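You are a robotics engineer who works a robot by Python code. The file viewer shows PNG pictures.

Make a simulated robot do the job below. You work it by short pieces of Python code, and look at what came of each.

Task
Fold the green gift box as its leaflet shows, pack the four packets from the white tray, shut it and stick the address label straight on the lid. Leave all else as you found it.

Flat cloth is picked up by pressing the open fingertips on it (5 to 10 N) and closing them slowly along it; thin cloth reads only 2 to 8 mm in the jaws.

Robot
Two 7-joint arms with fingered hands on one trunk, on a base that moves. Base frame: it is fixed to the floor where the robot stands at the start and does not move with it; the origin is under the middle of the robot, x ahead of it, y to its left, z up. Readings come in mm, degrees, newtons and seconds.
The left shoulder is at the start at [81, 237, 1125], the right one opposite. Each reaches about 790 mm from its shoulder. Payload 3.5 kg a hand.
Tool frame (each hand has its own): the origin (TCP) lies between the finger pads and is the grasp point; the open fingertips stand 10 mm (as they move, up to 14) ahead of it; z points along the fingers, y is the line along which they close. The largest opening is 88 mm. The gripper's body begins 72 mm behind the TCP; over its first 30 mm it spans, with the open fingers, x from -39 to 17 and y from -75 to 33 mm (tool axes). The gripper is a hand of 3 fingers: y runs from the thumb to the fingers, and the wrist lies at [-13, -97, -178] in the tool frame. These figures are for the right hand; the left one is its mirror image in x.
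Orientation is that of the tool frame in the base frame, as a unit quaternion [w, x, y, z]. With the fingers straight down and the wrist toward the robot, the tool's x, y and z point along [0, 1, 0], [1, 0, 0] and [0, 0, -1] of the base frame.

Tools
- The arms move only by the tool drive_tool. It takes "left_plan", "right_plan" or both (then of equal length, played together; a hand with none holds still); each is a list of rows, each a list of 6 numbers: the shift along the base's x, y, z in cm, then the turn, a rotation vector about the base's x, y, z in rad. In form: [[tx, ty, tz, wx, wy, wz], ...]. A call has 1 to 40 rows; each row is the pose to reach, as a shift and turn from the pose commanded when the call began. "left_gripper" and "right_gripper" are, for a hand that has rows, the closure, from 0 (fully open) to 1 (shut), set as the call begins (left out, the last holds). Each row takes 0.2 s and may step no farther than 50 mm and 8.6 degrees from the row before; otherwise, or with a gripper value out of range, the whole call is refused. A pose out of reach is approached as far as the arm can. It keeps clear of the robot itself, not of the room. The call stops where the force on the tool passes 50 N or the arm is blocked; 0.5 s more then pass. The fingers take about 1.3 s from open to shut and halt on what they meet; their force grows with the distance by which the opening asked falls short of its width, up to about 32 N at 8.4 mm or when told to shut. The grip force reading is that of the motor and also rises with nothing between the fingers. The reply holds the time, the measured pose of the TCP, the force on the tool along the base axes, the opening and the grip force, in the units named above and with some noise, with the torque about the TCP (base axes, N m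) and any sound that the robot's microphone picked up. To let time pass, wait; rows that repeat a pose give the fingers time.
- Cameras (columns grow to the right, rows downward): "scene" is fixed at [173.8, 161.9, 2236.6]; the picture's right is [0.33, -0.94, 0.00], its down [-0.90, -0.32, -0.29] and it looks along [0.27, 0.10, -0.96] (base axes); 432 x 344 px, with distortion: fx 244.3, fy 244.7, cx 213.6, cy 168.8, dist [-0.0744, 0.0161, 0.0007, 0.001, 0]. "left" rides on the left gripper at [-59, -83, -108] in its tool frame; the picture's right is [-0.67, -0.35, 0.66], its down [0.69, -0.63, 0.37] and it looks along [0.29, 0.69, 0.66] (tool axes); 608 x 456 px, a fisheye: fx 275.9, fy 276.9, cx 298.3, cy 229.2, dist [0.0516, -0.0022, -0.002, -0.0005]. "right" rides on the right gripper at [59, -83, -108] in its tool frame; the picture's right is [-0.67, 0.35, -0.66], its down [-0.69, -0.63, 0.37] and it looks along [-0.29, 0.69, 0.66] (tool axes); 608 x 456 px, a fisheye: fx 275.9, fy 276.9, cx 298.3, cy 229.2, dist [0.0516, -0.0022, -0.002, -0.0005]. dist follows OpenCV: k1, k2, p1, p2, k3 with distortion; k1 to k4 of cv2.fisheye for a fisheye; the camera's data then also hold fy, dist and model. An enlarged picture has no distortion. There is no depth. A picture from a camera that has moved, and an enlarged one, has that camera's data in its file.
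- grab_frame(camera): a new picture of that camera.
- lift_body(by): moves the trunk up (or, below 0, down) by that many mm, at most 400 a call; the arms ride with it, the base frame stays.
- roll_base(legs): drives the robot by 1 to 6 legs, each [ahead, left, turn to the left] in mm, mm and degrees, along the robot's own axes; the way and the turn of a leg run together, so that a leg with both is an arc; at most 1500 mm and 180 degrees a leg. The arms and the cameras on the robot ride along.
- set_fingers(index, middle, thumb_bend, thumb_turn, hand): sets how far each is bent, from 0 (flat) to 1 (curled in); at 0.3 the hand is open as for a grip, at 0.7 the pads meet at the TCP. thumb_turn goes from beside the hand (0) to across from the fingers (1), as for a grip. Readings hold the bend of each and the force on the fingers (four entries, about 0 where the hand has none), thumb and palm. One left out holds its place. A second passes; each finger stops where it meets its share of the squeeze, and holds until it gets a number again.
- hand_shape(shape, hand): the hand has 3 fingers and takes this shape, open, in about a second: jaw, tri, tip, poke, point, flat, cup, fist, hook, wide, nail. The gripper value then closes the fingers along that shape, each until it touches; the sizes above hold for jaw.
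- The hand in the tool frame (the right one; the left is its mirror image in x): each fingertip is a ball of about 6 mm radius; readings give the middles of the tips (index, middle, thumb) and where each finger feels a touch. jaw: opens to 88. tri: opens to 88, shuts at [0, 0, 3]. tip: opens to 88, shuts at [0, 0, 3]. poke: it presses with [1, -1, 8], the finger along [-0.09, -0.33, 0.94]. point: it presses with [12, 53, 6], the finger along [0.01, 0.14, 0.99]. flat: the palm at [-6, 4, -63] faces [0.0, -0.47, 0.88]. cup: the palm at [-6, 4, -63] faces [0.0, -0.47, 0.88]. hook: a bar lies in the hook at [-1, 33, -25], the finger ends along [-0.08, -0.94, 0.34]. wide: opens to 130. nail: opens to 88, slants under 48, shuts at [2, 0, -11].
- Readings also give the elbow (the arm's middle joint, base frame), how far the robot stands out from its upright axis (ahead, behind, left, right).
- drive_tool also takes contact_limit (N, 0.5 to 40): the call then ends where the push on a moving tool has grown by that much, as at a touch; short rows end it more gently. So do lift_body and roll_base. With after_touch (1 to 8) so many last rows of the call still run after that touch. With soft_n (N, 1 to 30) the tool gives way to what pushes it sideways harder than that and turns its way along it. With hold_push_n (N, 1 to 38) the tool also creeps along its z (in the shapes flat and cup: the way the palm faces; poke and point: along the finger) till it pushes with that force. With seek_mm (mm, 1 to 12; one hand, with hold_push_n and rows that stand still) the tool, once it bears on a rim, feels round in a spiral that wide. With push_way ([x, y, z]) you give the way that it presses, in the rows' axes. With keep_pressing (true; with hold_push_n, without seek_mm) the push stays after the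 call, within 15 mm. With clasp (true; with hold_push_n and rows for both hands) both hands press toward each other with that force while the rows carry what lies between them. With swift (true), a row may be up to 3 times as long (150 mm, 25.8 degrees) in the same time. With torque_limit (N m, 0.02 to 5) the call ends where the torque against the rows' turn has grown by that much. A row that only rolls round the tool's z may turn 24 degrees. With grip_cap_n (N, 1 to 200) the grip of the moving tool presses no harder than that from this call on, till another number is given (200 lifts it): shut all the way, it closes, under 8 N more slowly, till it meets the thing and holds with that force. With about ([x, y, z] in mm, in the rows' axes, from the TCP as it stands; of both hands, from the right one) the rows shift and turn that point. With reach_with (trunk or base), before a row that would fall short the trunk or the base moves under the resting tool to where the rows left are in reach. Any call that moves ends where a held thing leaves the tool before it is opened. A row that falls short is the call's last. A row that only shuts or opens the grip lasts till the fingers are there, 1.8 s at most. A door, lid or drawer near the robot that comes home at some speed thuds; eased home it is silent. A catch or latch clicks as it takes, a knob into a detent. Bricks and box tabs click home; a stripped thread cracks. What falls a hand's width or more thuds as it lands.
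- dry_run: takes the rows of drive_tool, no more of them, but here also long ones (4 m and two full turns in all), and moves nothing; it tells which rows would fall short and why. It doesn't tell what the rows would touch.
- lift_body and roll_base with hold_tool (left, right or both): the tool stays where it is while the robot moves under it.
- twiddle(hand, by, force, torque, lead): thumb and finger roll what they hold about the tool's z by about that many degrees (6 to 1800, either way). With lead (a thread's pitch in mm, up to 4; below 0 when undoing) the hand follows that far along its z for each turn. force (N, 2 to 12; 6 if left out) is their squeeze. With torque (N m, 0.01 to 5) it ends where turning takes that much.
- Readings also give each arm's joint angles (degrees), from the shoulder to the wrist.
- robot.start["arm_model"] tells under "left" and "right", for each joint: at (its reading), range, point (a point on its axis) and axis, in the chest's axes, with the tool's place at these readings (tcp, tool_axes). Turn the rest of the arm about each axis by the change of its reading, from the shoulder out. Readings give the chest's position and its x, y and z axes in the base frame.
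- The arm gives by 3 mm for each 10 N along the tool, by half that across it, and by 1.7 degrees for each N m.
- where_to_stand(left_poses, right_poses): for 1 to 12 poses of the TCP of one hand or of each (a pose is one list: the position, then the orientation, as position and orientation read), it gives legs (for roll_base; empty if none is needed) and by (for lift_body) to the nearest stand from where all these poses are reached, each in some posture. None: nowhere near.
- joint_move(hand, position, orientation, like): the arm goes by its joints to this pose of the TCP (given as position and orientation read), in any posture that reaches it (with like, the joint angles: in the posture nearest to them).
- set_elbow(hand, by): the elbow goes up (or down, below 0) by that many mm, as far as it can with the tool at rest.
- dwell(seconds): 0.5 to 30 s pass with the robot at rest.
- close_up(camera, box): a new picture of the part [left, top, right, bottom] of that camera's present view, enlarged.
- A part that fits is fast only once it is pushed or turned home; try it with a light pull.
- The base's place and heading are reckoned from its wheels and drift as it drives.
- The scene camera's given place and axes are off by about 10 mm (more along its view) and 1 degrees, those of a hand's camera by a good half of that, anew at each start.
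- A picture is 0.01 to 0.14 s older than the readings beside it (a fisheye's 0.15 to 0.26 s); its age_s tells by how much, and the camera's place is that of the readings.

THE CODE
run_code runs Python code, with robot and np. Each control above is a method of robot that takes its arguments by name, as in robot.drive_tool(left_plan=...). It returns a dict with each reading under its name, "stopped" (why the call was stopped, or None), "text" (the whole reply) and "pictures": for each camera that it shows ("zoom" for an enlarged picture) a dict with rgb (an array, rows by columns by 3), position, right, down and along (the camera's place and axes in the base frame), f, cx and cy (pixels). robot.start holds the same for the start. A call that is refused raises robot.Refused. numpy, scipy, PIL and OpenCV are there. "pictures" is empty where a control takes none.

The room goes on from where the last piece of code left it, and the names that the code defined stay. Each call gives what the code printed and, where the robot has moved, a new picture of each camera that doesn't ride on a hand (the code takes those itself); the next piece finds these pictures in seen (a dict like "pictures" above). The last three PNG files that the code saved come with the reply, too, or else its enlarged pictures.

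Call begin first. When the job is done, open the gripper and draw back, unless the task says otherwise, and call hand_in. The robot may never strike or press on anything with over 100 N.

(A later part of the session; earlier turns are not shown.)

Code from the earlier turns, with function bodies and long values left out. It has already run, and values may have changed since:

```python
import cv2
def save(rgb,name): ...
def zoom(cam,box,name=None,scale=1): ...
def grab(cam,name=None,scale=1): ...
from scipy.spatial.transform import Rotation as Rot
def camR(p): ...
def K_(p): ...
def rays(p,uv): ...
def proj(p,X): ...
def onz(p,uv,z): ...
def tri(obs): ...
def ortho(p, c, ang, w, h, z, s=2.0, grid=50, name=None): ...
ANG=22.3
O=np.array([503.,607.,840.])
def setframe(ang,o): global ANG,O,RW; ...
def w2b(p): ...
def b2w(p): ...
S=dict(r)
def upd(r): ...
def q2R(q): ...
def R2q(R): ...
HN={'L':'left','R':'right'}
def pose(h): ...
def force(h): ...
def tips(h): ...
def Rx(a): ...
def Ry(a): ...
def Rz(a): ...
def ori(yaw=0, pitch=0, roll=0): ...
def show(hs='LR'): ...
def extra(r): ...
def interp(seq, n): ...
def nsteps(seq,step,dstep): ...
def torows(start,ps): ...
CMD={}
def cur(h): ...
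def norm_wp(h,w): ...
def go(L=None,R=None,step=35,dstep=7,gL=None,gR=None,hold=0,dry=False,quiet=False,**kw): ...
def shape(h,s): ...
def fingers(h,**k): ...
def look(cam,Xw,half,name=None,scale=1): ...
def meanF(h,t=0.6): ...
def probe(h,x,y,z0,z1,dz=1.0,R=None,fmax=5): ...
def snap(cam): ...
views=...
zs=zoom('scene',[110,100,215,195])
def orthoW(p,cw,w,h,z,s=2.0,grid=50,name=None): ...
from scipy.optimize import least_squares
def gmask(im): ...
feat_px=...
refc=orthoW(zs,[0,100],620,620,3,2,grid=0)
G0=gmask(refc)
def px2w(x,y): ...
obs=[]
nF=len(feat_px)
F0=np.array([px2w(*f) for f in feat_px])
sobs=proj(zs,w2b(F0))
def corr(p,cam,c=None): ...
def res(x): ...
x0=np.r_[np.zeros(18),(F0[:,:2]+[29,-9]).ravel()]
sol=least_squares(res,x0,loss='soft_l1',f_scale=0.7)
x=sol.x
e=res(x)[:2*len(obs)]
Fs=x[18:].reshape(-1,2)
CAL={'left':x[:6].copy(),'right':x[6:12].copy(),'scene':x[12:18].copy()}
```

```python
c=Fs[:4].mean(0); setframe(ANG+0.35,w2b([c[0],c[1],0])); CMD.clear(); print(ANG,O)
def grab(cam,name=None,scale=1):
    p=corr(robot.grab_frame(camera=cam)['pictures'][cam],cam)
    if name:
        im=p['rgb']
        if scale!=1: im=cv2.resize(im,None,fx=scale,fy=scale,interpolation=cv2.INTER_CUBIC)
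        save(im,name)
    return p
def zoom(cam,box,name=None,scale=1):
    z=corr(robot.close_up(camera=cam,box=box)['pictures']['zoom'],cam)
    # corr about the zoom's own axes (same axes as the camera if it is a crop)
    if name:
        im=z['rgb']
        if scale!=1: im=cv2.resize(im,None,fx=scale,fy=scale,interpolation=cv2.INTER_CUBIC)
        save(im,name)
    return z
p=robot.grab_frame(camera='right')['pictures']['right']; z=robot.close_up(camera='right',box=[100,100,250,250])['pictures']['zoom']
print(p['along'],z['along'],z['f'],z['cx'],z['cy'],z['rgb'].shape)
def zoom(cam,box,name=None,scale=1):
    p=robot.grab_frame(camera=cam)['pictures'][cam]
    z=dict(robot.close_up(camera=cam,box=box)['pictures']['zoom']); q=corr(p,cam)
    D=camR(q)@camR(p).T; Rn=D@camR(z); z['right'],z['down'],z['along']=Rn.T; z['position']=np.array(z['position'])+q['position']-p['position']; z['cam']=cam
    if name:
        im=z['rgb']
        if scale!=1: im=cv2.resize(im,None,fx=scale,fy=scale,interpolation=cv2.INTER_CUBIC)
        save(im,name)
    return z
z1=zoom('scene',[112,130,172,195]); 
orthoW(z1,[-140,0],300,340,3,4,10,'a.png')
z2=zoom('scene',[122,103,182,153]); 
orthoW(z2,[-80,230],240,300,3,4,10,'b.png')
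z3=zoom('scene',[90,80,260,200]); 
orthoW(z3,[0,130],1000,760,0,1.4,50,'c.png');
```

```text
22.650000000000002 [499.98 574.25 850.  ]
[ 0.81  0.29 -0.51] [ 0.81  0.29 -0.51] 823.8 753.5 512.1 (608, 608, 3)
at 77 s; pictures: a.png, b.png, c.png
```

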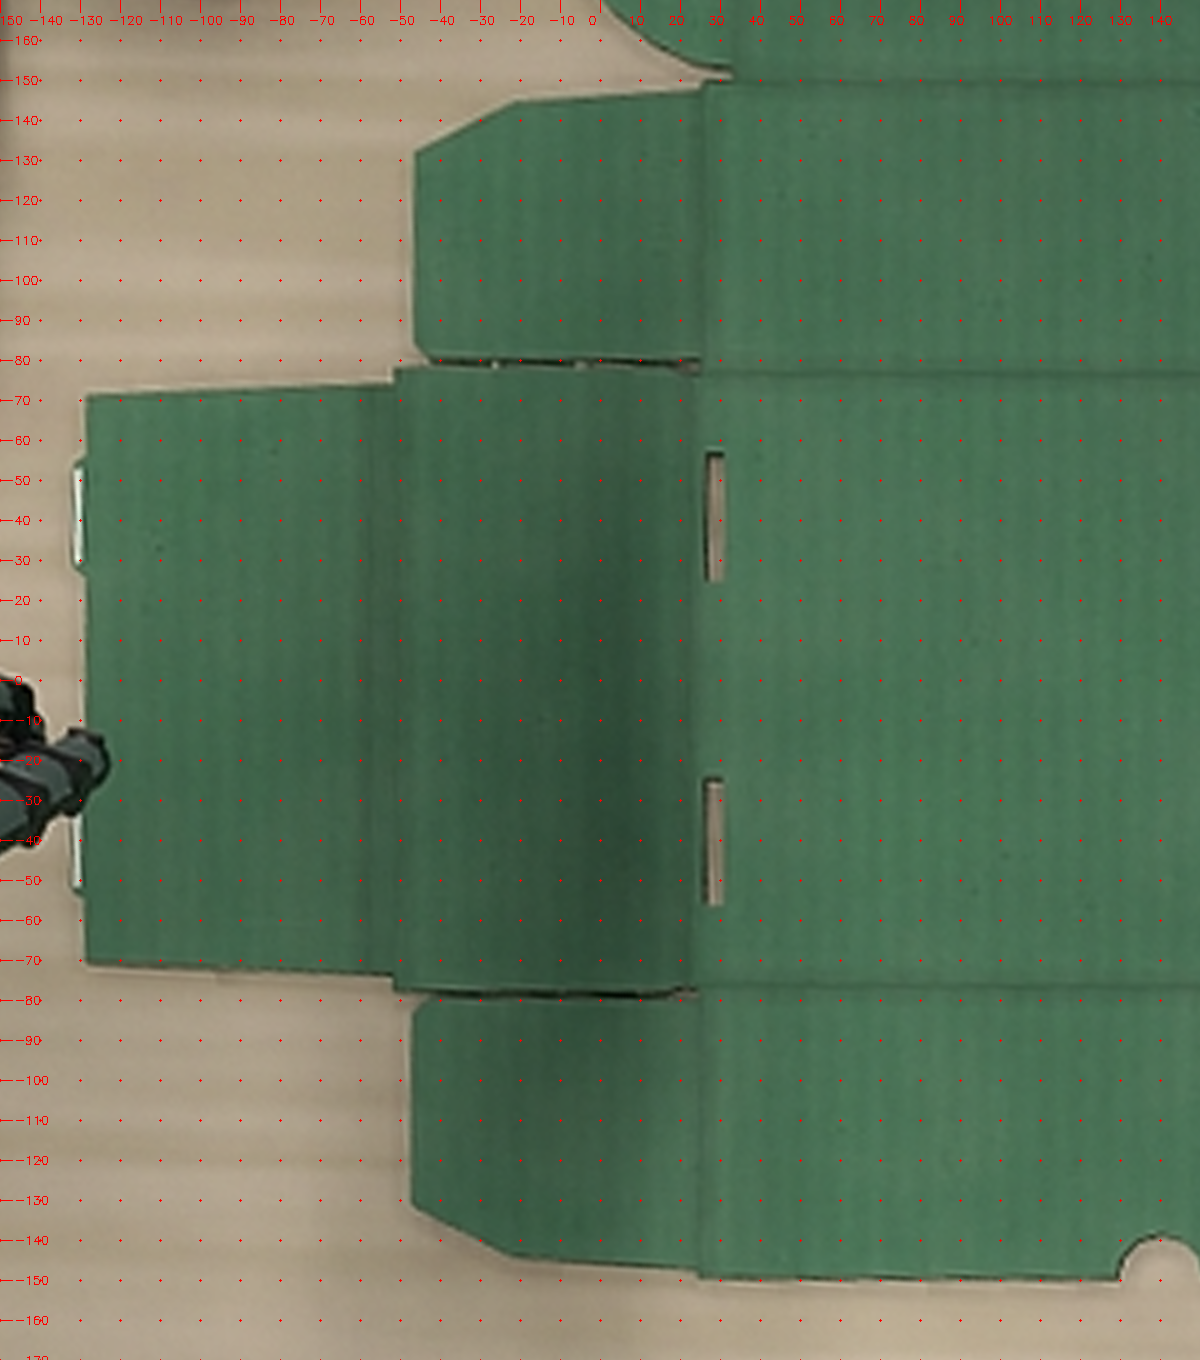

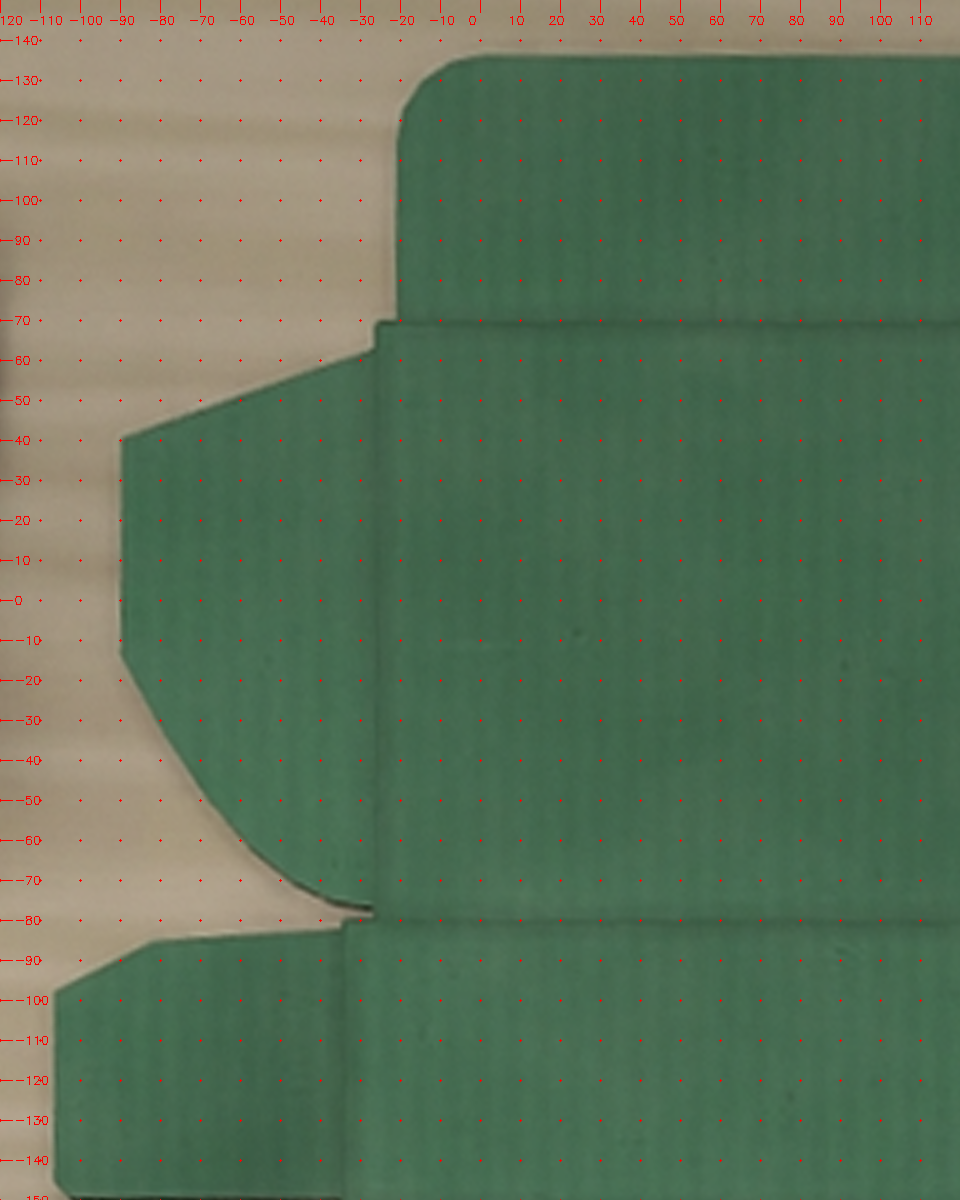

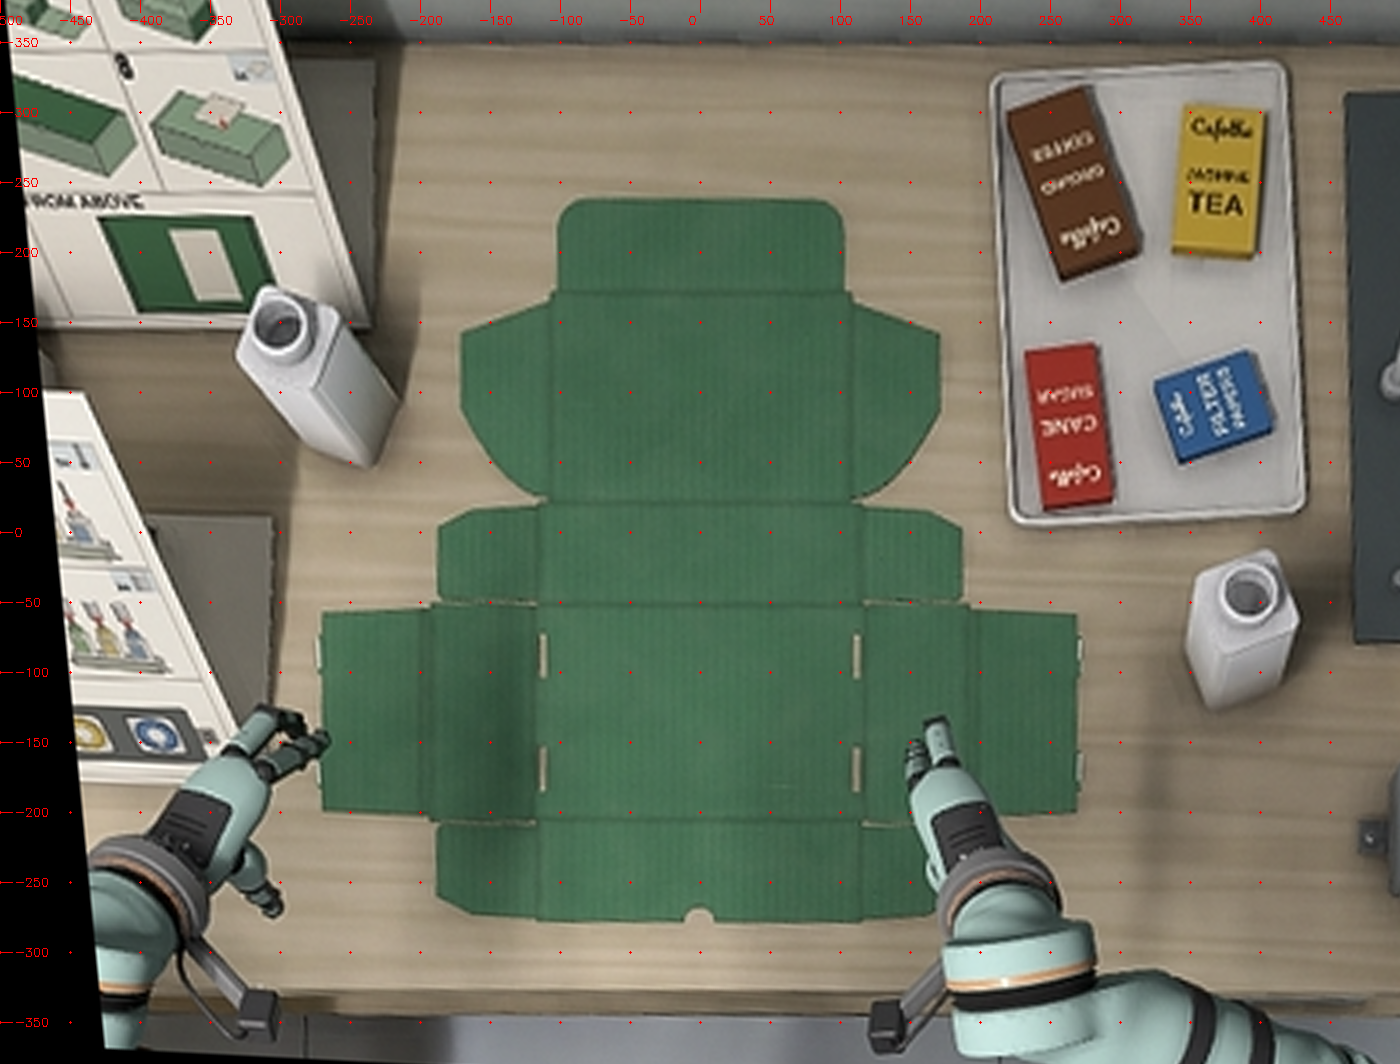

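```python
def planeview(p,o,ex,ey,w,h,s=3,grid=10,lab=20):
    # o, ex, ey in W frame; ex right, ey up
    W,H=int(w*s),int(h*s); ex=np.array(ex,float); ey=np.array(ey,float)
    u,v=np.meshgrid((np.arange(W)-W/2)/s,(H/2-np.arange(H))/s)
    X=np.array(o,float)+u[...,None]*ex+v[...,None]*ey
    uv=proj(p,w2b(X.reshape(-1,3))).reshape(H,W,2).astype(np.float32)
    im=cv2.remap(p['rgb'],uv[...,0],uv[...,1],cv2.INTER_CUBIC)
    if grid:
        for gx in np.arange(-(w//2//grid)*grid,w/2,grid):
            for gy in np.arange(-(h//2//grid)*grid,h/2,grid):
                cv2.circle(im,(int(W/2+gx*s),int(H/2-gy*s)),1,(255,0,0) if (gx or gy) else (0,255,255),-1)
            if gx%lab==0: cv2.putText(im,str(int(gx)),(int(W/2+gx*s)-10,12),0,0.38,(255,255,0),1)
        for gy in np.arange(-(h//2//lab)*lab,h/2,lab): cv2.putText(im,str(int(gy)),(2,int(H/2-gy*s)+4),0,0.38,(255,255,0),1)
    return im
def lookat(cam,Xw,rad,name=None,scale=1):
    # zoom on a ball of radius rad (mm) about Xw
    p=grab(cam); d=np.linalg.norm(w2b(Xw)-p['position']); uv=proj(p,w2b(Xw))[0]
    H,W=p['rgb'].shape[:2]; hw=min(max(p['f']*np.arctan(rad/d)*1.05,20),H/2-1)
    x=np.clip(uv[0],hw,W-hw);y=np.clip(uv[1],hw,H-hw)
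    return zoom(cam,[int(x-hw),int(y-hw),int(x+hw),int(y+hw)],name,scale)
go(L=([-110,20,200],ori(-55,35)),R=([130,-60,200],ori(0)))
print(b2w(grab('left')['position']))
ims=[]
def side(tag):
    p,R=pose('R'); z=lookat('left',p+R@[0,0,-40],120)
    im=planeview(z,p+R@[0,0,-40],-R[:,1],-R[:,2],200,140,3); cv2.putText(im,tag,(30,40),0,0.7,(255,0,0),2); ims.append(im); print(tag,S['right_bend'],S['right_fingertips'])
shape('R','jaw'); go(R=(None,None),gR=0,hold=3,quiet=True); side('jaw0')
go(R=(None,None),gR=1,hold=3,quiet=True); side('jaw1')
for tb in (0.0,0.55,0.7,0.85,1.0):
    fingers('R',index=0,middle=0,thumb_bend=tb,thumb_turn=1); side('tb%.2f'%tb)
shape('R','point'); side('point')
shape('R','nail'); go(R=(None,None),gR=0.55,hold=3,quiet=True); side('nail.55')
save(np.vstack([np.hstack(ims[i:i+3]) for i in (0,3,6)]),'a.png')
```

```text
> left joints allow a turn about the tool's z of: [230.0, -70.0]
  > right joints allow a turn about the tool's z of: [50.0, -130.0]
L p [-107.6   21.9  198.7] y [0.67 0.47 0.57] z [ 0.47  0.33 -0.82] F [-0.2 -1.   0.4] w 87.5 gf 0.2 ff [0.0, 0.0, 0.0, 0.0, 0.0, 0.1] el [-311. -307.  123.] q [ 39  14   2  99  82 -83  -8]
R p [128.2 -60.5 199.6] y [-0.  1. -0.] z [ 0. -0. -1.] F [-0.2 -0.3 -0.3] w 81.8 gf 0.0 ff [0.0, 0.0, 0.0, 0.0, 0.0, 0.0] el [ 382. -263.  261.] q [  59   47  -36  120   89 -125  105]
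[-181.2  -102.26  240.15]
jaw0 [0.31, 0.3, 0.34, 0.97] [[4.9, 49.5, 1.9], [-9.5, 49.9, 5.0], [0.1, -49.8, 1.3]]
jaw1 [0.46, 0.71, 0.72, 1.0] [[4.6, 31.3, 3.7], [-8.8, 2.1, 4.3], [1.4, -3.6, 2.6]]
tb0.00 [0.02, 0.16, 0.0, 0.95] [[9.8, 79.1, -19.5], [-8.9, 68.7, 0.0], [1.9, -66.1, -6.2]]
tb0.55 [0.0, 0.0, 0.16, 1.0] [[10.1, 81.2, -19.0], [-9.5, 89.3, -17.2], [-0.2, -29.7, 3.9]]
tb0.70 [0.0, 0.0, 0.33, 1.0] [[10.1, 81.2, -19.0], [-9.5, 89.3, -17.2], [-1.0, -10.7, 3.8]]
tb0.85 [0.0, 0.0, 0.79, 0.86] [[10.1, 81.2, -19.0], [-9.5, 89.3, -17.2], [2.7, 4.7, -0.5]]
tb1.00 [0.0, 0.0, 1.0, 0.4] [[10.1, 81.2, -19.0], [-9.5, 89.3, -17.2], [18.7, 30.1, -28.6]]
point [0.27, 0.96, 0.98, 0.61] [[11.2, 55.7, -0.9], [-8.1, -7.6, -42.7], [15.9, 29.3, -24.0]]
nail.55 [0.6, 0.93, 0.39, 1.0] [[-0.4, 25.7, -11.1], [-6.5, -3.1, -39.2], [1.4, -27.1, -11.3]]
at 100 s; pictures: scene, a.png
```

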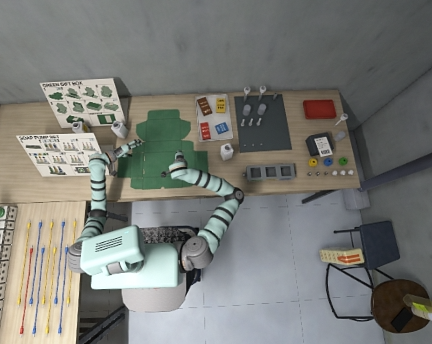

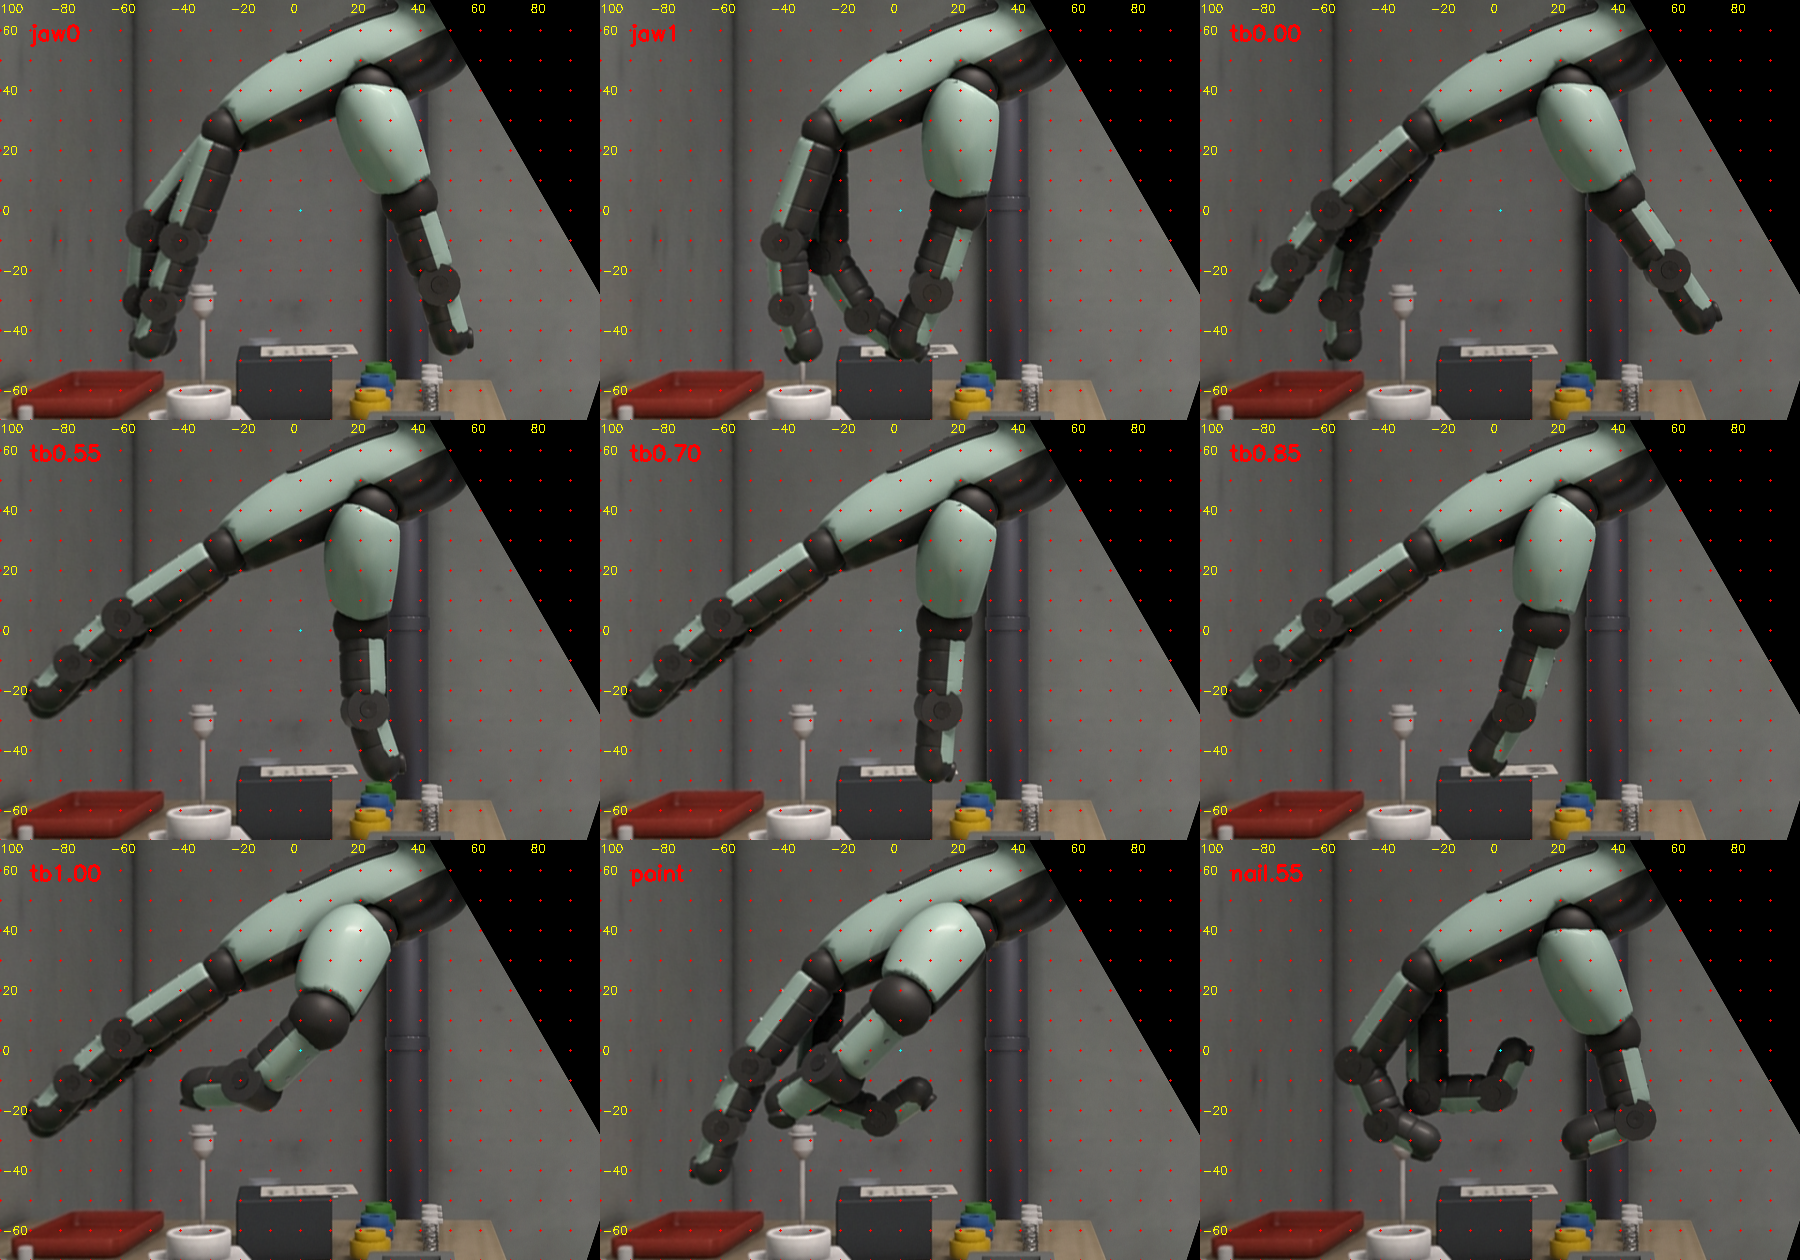

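```python
def mir(P): return [(-a,b) for a,b in P]
earB=[(114.5,80),(182,80),(186.5,84),(186.5,132),(162,144),(114.5,147)]
earF=[(a,-b) for a,b in earB]
flap=[(106,153),(118,154.5),(138,166),(153,186),(170,216),(170,270),(106,293)]
side=[(117,-78),(191.5,-78),(191.5,78),(117,78)]; strip=[(191.5,-74),(197,-74),(197,74),(191.5,74)]
inner=[(197,-74),(269,-71),(269,-54),(272,-52),(272,-29),(269,-27),(269,27),(272,29),(272,52),(269,54),(269,71),(197,74)]
# name:(parent,hinge point,axis,polygon)
PAN={'bot':(None,None,None,[(-117,-76.5),(117,-76.5),(117,76.5),(-117,76.5)]),
 'f':('bot',(0,-76.5),(-1,0),[(-114.5,-76.5),(-114.5,-149.5),(-11,-149.5),(-7,-141),(0,-138.5),(7,-141),(11,-149.5),(114.5,-149.5),(114.5,-76.5)]),
 'b':('bot',(0,76.5),(1,0),[(-114.5,76.5),(-114.5,149.5),(114.5,149.5),(114.5,76.5)]),
 'eFR':('f',(114.5,0),(0,-1),earF),'eFL':('f',(-114.5,0),(0,1),mir(earF)),
 'eBR':('b',(114.5,0),(0,-1),earB),'eBL':('b',(-114.5,0),(0,1),mir(earB)),
 'lid':('b',(0,149.5),(1,0),[(-106,149.5),(-106,299.5),(106,299.5),(106,149.5)]),
 'lR':('lid',(106,0),(0,-1),flap),'lL':('lid',(-106,0),(0,1),mir(flap)),
 'tuck':('lid',(0,299.5),(1,0),[(-101,299.5),(-101,346),(-95,360),(-81,366),(81,366),(95,360),(101,346),(101,299.5)]),
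 'sR':('bot',(117,0),(0,-1),side),'tR':('sR',(191.5,0),(0,-1),strip),'iR':('tR',(197,0),(0,-1),inner),
 'sL':('bot',(-117,0),(0,1),mir(side)),'tL':('sL',(-191.5,0),(0,1),mir(strip)),'iL':('tL',(-197,0),(0,1),mir(inner))}
B={k:0. for k in PAN if k!='bot'}; B.update(x=0.,y=0.,yaw=0.,z=0.,rx=0.,ry=0.)
def frames(B):
    T={'bot':(Rz(B['yaw'])@Rx(B['rx'])@Ry(B['ry']),np.array([B['x'],B['y'],1.5+B['z']]))}
    for k,(par,hp,ax,_) in PAN.items():
        if par is None: continue
        Rp,tp=T[par]; Rl=Rot.from_rotvec(np.radians(B[k])*np.array([*ax,0.])).as_matrix(); h=np.array([*hp,0.])
        T[k]=(Rp@Rl,tp+Rp@(h-Rl@h))
    return T
def pt(k,a,b,c=0,Bx=None,**ov):
    Bx=dict(B if Bx is None else Bx); Bx.update(ov); R,t=frames(Bx)[k]; return R@np.array([a,b,c],float)+t
def overlay(p,Bx=None,scale=1,name=None,keys=None,col=(255,255,0)):
    im=p['rgb'].copy()
    if scale!=1: im=cv2.resize(im,None,fx=scale,fy=scale,interpolation=cv2.INTER_CUBIC)
    T=frames(B if Bx is None else Bx)
    for k,(_,_,_,poly) in PAN.items():
        if keys and k not in keys: continue
        P=np.c_[np.array(poly,float),np.zeros(len(poly))]; Q=np.vstack([np.linspace(a,b,max(2,int(np.linalg.norm(a-b)/4)+1)) for a,b in zip(P,np.roll(P,-1,0))])
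        R,t=T[k]; Xb=w2b(Q@R.T+t); ok=((Xb-p['position'])@p['along'])>10
        uv=(proj(p,Xb)+0.5)*scale-0.5
        for (a,b),o in zip(uv,ok):
            if o and 0<=a<im.shape[1] and 0<=b<im.shape[0]: cv2.circle(im,(int(round(a)),int(round(b))),1,col,-1)
    if name: save(im,name)
    return im
def at(P,R,t): return (np.array(P,float)-R@np.array(t,float),R)
def press(h,n=10,rows=6,keep=True,**kw):
    r=upd(robot.drive_tool(**{HN[h]+'_plan':[[0]*6]*rows},hold_push_n=n,keep_pressing=keep,**kw)); CMD.pop(h,None); extra(r); show(h); return r
fingers('R',index=0,middle=0,thumb_bend=0.85,thumb_turn=1); print(S['right_fingertips'],S['right_bend'])
TH=np.array(S['right_fingertips'][2])
go(L=([-40,-10,120],ori(-70)),R=at([60,-165,60],ori(10,30),TH))
go(L=([-40,-10,18],None))
press('L',10,8)
print(tips('L'),tips('R'))
overlay(grab('right'),scale=2,name='a.png');
```

```text
[[7.6, 61.6, -10.0], [-7.7, 22.0, -6.6], [5.5, 17.9, -17.3]] [0.21, 0.62, 0.85, 0.99]
  > left joints allow a turn about the tool's z of: [70.0, -110.0]
  > right joints allow a turn about the tool's z of: [80.0, -190.0]
L p [-41.3 -10.6 120.4] y [ 0.94  0.34 -0.01] z [-0. -0. -1.] F [0.5 0.9 0.5] w 87.5 gf 0.2 ff [0.0, 0.0, 0.0, 0.1, 0.0, 0.0] el [-278. -250.  178.] q [  54   14  -19   82   86 -106    6]
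R p [  66.4 -169.3   34. ] y [-0.15  0.85  0.5 ] z [-0.09  0.49 -0.87] F [-1.2  0.1  0.2] w 57.3 gf 0.1 ff [0.0, 0.0, 0.1, 0.0, 0.0, 0.0] el [ 390. -390.  133.] q [ 26  43 -69 133  -3 -92 105]
  > left joints allow a turn about the tool's z of: [50.0, -90.0]
L p [-42.6 -13.3  19.5] y [ 0.94  0.34 -0.  ] z [-0. -0. -1.] F [ 0.7 -0.9 -1.8] w 87.5 gf 0.0 ff [0.1, 0.0, 0.0, 0.0, 0.0, 0.0] el [-279. -280.  142.] q [ 46  12 -22  75  76 -92  -9]
  > left joints allow a turn about the tool's z of: [50.0, -90.0]
L p [-40.8 -11.5  11.4] y [0.94 0.34 0.02] z [ 0.01  0.01 -1.  ] F [-2.6 -1.5 11.4] w 87.7 gf 0.1 ff [0.0, 11.0, 0.0, 0.1, 0.1, 0.1] el [-279. -284.  140.] q [ 45  11 -22  74  76 -89 -12]
[[  6.43   0.19  10.16]
 [  3.01  13.42   8.81]
 [-87.47 -28.67   9.61]] [[  45.65 -113.78   92.23]
 [  62.86 -100.66   92.63]
 [  24.31 -174.81   53.76]]
at 107 s; pictures: scene, a.png
```

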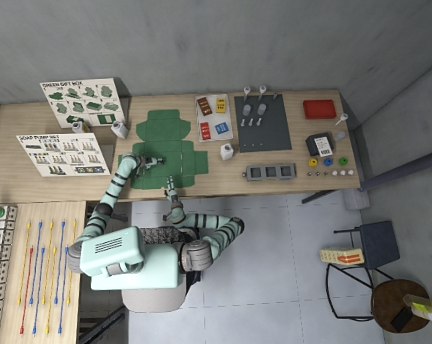

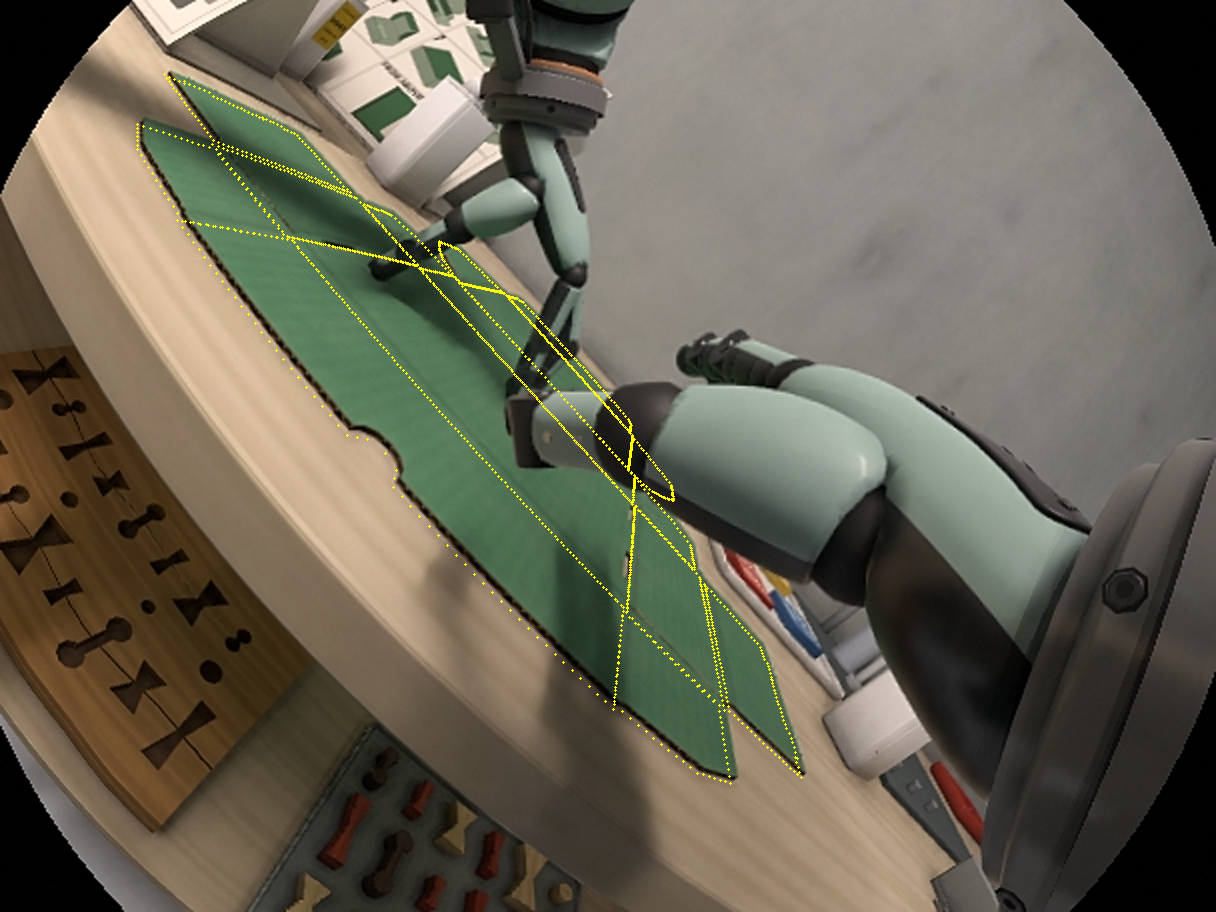

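```python
print(S['right_fingertips'],S['right_bend'])
def setf(h,wait=2,**k):
    fingers(h,**k)
    for i in range(4):
        a=np.array(S[HN[h]+'_fingertips']); upd(robot.dwell(seconds=0.5))
        if np.abs(np.array(S[HN[h]+'_fingertips'])-a).max()<0.6: break
    print(S[HN[h]+'_fingertips'],S[HN[h]+'_bend'])
setf('R',index=0,middle=0,thumb_bend=0.85,thumb_turn=1)
lookat('left',tips('R')[2],100,'a.png');
```

```text
[[9.9, 81.1, -20.8], [-9.3, 89.9, -16.1], [41.5, 13.0, -15.9]] [0.0, 0.0, 0.97, 0.31]
[[9.9, 81.1, -20.8], [-9.3, 89.9, -16.1], [46.7, 14.9, -20.3]] [0.0, 0.0, 0.97, 0.29]
at 110 s; pictures: scene, a.png
```

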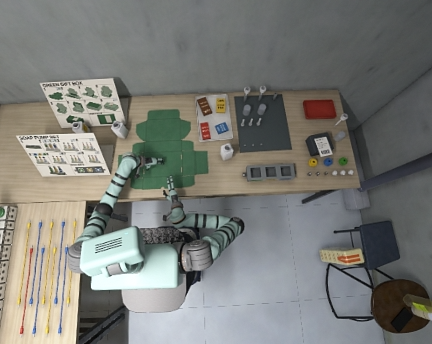

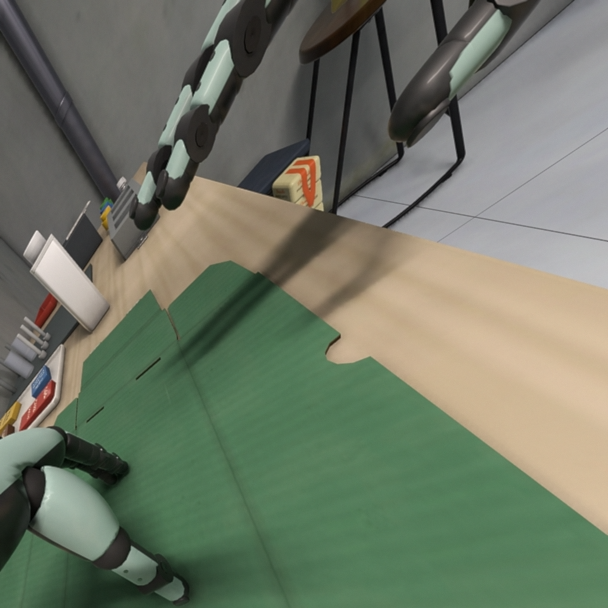

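```python
def settle(h,n=6):
    for i in range(n):
        a=np.array(S[HN[h]+'_fingertips']); upd(robot.dwell(seconds=0.5))
        if np.abs(np.array(S[HN[h]+'_fingertips'])-a).max()<0.5: break
    print(h,'tips',S[HN[h]+'_fingertips'],S[HN[h]+'_bend'],S[HN[h]+'_grip_width'])
def grip(h,g,**kw):
    go(**{h:(None,None),'g'+h:g},hold=3,quiet=True,**kw); settle(h)
go(R=([66,-169,70],None),quiet=True)
shape('R','nail'); settle('R'); grip('R',0.7)
setf('R',index=0,middle=0)
upd(robot.dwell(seconds=2)); settle('R')
lookat('right',tips('R')[2],60,'a.png');
```

```text
R tips [[-0.3, 49.0, 1.8], [-6.9, -2.8, -38.4], [0.6, -50.4, 1.9]] [0.31, 0.93, 0.36, 0.98] 75.8
R tips [[2.2, 19.1, -9.7], [-6.9, -2.8, -38.4], [1.3, -19.1, -10.1]] [0.69, 0.93, 0.5, 1.0] 25.9
[[9.7, 80.0, -20.1], [-8.9, 89.0, -17.0], [1.0, -19.5, -11.9]] [0.01, 0.0, 0.43, 1.0]
R tips [[9.7, 80.0, -20.1], [-8.9, 89.0, -17.0], [1.0, -19.5, -11.9]] [0.01, 0.0, 0.42, 1.0] 86.3
at 123 s; pictures: scene, a.png
```

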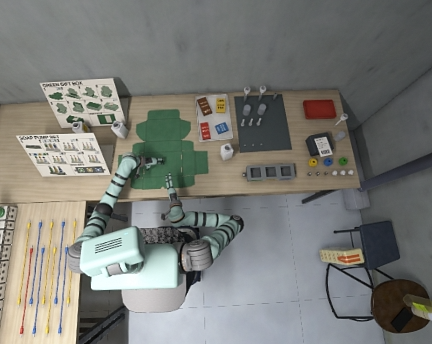

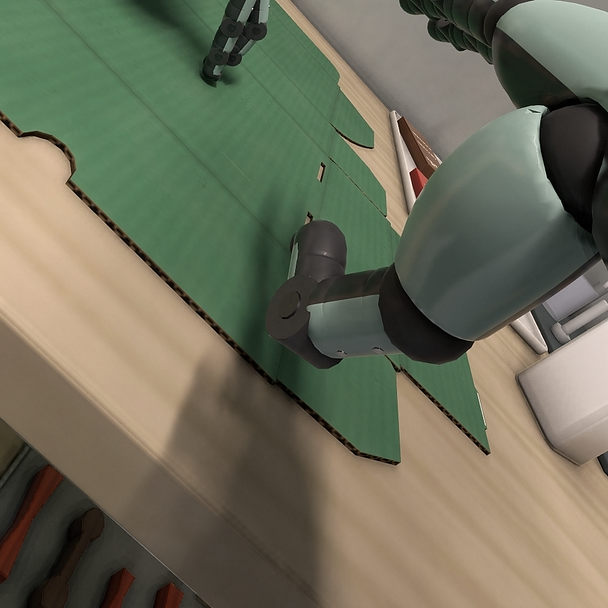

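```python
TH=np.array(S['right_fingertips'][2])
Rr=ori(10,3)
go(R=at([60,-163,40],Rr,TH),quiet=True)
go(R=at([60,-163,13],Rr,TH),step=10,quiet=True)
press('R',2.5,6,keep=False); print(tips('R'))
lookat('right',tips('R')[2],50,'a.png'); lookat('left',tips('R')[2],50,'b.png');
```

```text
> right joints allow a turn about the tool's z of: [60.0, -310.0]
R p [  55.9 -142.7   -2.1] y [-0.17  0.98  0.05] z [-0.01  0.05 -1.  ] F [ 0.2 -0.4 -0.1] w 86.4 gf 0.1 ff [0.1, 0.1, 0.0, 0.1, 0.0, 0.0] el [ 358. -343.  137.] q [ 35  36 -57 121  40 -99  94]
[[  32.74  -66.66   21.92]
 [  49.82  -54.72   17.92]
 [  58.41 -162.64    8.83]]
at 127 s; pictures: scene, a.png, b.png
```

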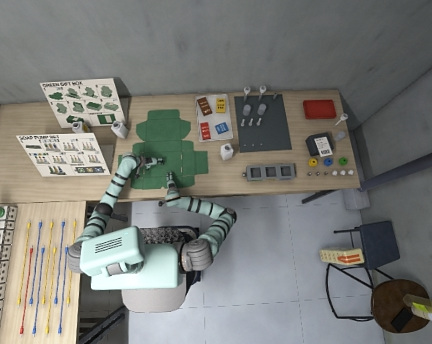

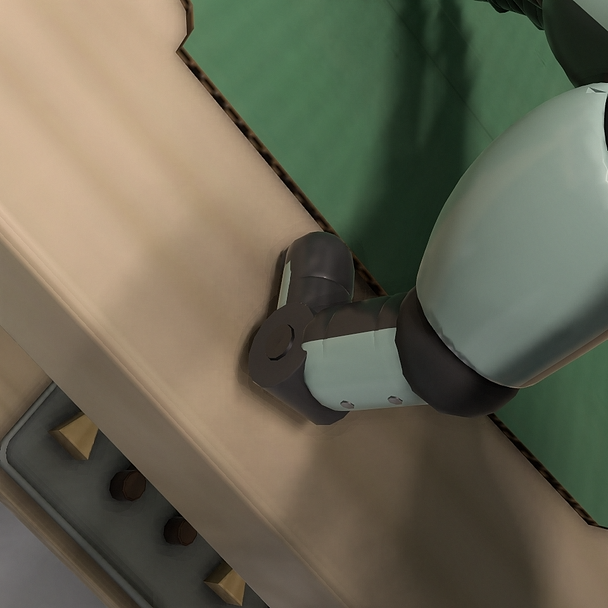

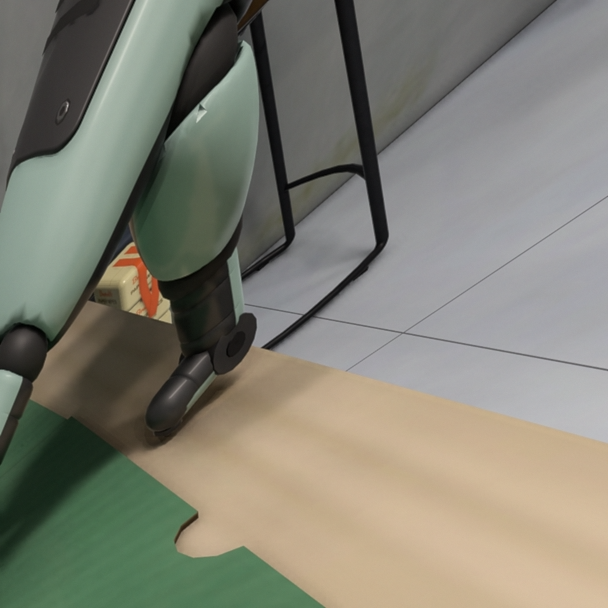

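```python
press('R',3,8,keep=False); print(tips('R')[2])
p0,R0=pose('R')
for d in (5,8,10,12,14):
    go(R=(p0+[0,d,-0.8],R0),step=2,hold=3,quiet=True); print(d,tips('R')[2],force('R'),force('L'),S['right_finger forces'])
    if abs(force('R')[1])>9: break
lookat('right',tips('R')[2],50,'a.png'); lookat('left',tips('R')[2],40,'b.png');
```

```text
> right joints allow a turn about the tool's z of: [60.0, -310.0]
R p [  55.4 -143.5   -5.4] y [-0.17  0.98  0.05] z [-0.01  0.05 -1.  ] F [ 0.9 -1.7  2.5] w 86.4 gf 1.4 ff [0.0, 0.0, 0.2, 0.0, 3.2, 0.0] el [ 358. -343.  137.] q [ 35  36 -57 121  40 -99  94]
[  57.88 -163.4     5.53]
5 [  55.99 -161.31    6.73] [-0.25 -0.33  3.4 ] [-2.41 -0.84 10.1 ] [0.0, 0.1, 0.0, 0.0, 3.1, 0.1]
8 [  57.51 -158.35    5.1 ] [-0.48 -2.18  6.7 ] [-1.78 -0.12  8.9 ] [0.0, 0.0, 0.0, 0.0, 6.9, 0.0]
10 [  57.42 -156.03    6.89] [-0.11 -2.34  5.8 ] [-1.88  0.68  9.6 ] [0.0, 0.0, 0.1, 0.1, 5.9, 0.1]
12 [  58.68 -156.74    7.78] [-0.58 -3.98  4.7 ] [-1.1  1.  10.5] [0.0, 0.1, 0.0, 0.0, 6.2, 0.0]
14 [  59.28 -153.62    8.07] [ 0.74 -4.21  6.4 ] [-1.54  1.51 10.1 ] [0.0, 0.0, 0.0, 0.0, 8.1, 0.1]
at 134 s; pictures: scene, a.png, b.png
```

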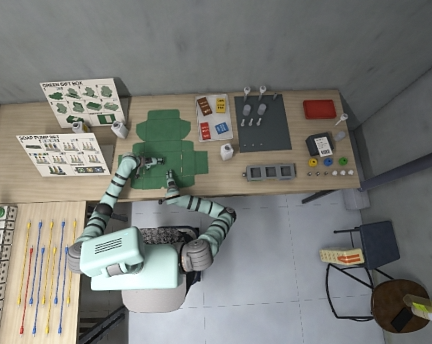

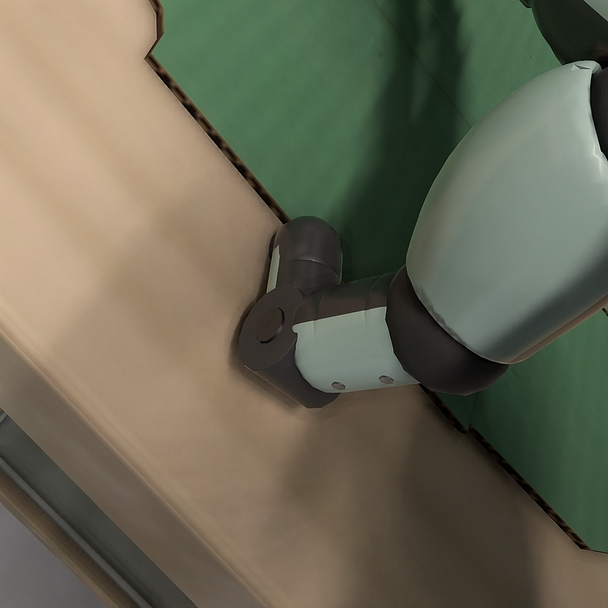

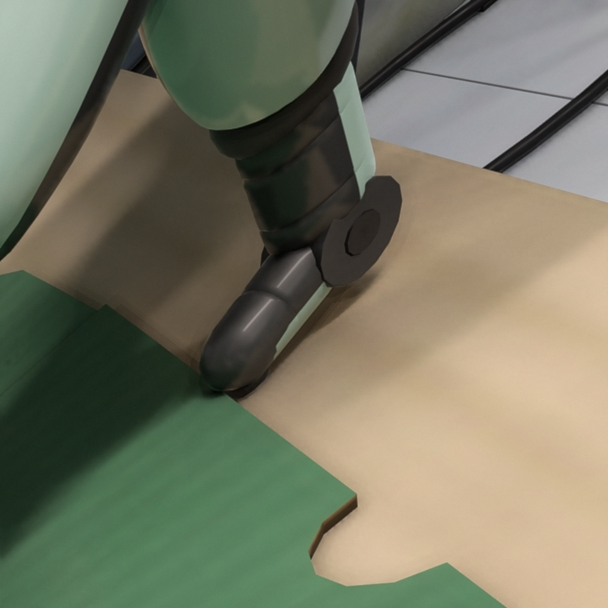

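```python
for d,dz in ((15.5,1),(17,4),(19,10)):
    go(R=(p0+[0,d,dz],R0),step=1.5,hold=3,quiet=True); print(d,tips('R')[2],force('R'),force('L'),S['right_finger forces'])
    if abs(force('R')[1])>12: break
lookat('right',tips('R')[2],50,'a.png'); lookat('left',tips('R')[2],40,'b.png');
```

```text
15.5 [  59.46 -154.7     6.89] [ 0.1 -4.7  3.3] [-1.92  0.59 10.8 ] [0.1, 0.0, 0.1, 0.1, 6.9, 0.0]
17 [  58.74 -154.49    6.23] [ 0.01 -4.66 -0.1 ] [-0.79  0.44  8.2 ] [0.0, 0.0, 0.1, 0.1, 4.5, 0.0]
19 [  58.91 -150.26   11.23] [-0.68 -4.48 -0.6 ] [-0.83  0.35 10.  ] [0.0, 0.0, 0.0, 0.0, 4.0, 0.0]
at 139 s; pictures: scene, a.png, b.png
```

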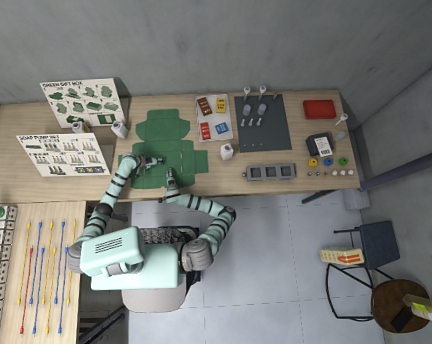

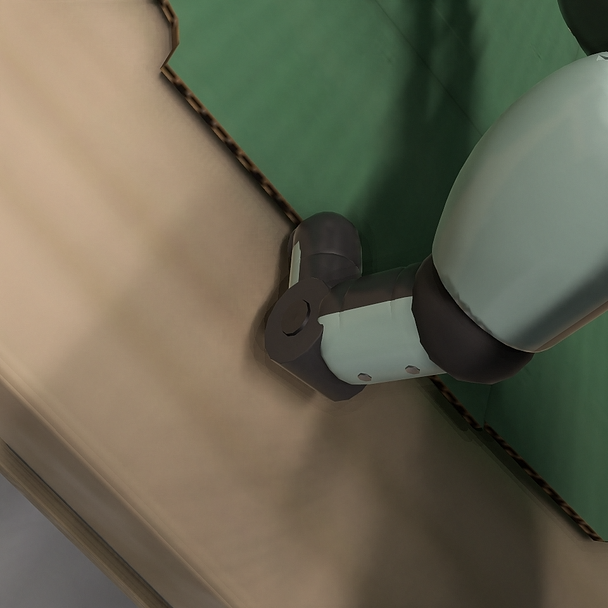

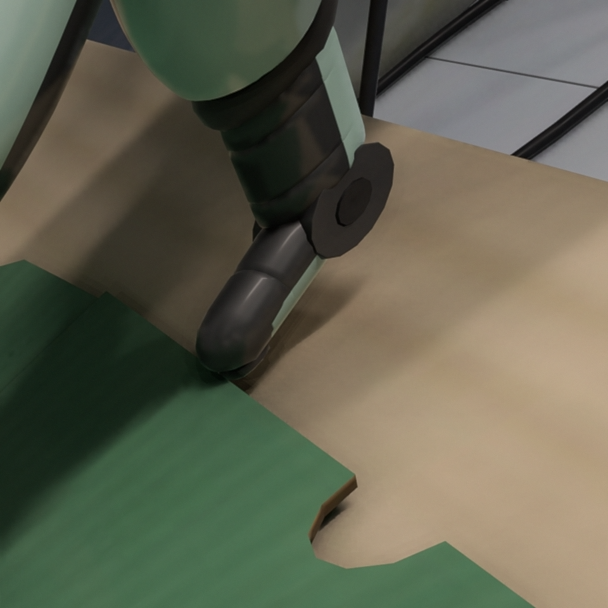

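```python
pc,Rc_=cur('R'); th0=np.radians(4.5)
def arcoff(th,r=73): return np.array([0,-r*np.cos(th),r*np.sin(th)])
for a0,a1 in ((4.5,20),(20,35),(35,48)):
    go(R=[(pc+arcoff(np.radians(a))-arcoff(th0),Rc_) for a in np.linspace(a0,a1,6)[1:]],step=4,hold=2,quiet=True)
    print(a1,tips('R')[2],force('R'),force('L'),S['right_finger forces'],tips('L')[1])
B['f']=48
overlay(grab('right'),scale=2,name='a.png'); overlay(grab('left'),scale=2,name='b.png');
```

```text
20 [  59.33 -141.86   33.5 ] [-0.52  0.32 -0.2 ] [-0.97 -0.25  9.7 ] [0.0, 0.0, 0.0, 0.0, 0.0, 0.1] [ 3.68 14.5   9.61]
35 [  53.68 -128.88   50.8 ] [-0.19 -0.46 -0.5 ] [ 0.03  0.85 10.5 ] [0.0, 0.0, 0.0, 0.1, 0.0, 0.0] [ 3.74 14.38  9.96]
48 [  58.48 -120.64   64.04] [-0.09 -1.26  0.5 ] [-0.44  0.51 10.3 ] [0.0, 0.0, 0.0, 0.0, 0.0, 0.1] [ 2.03 11.84  9.86]
at 144 s; pictures: scene, a.png, b.png
```

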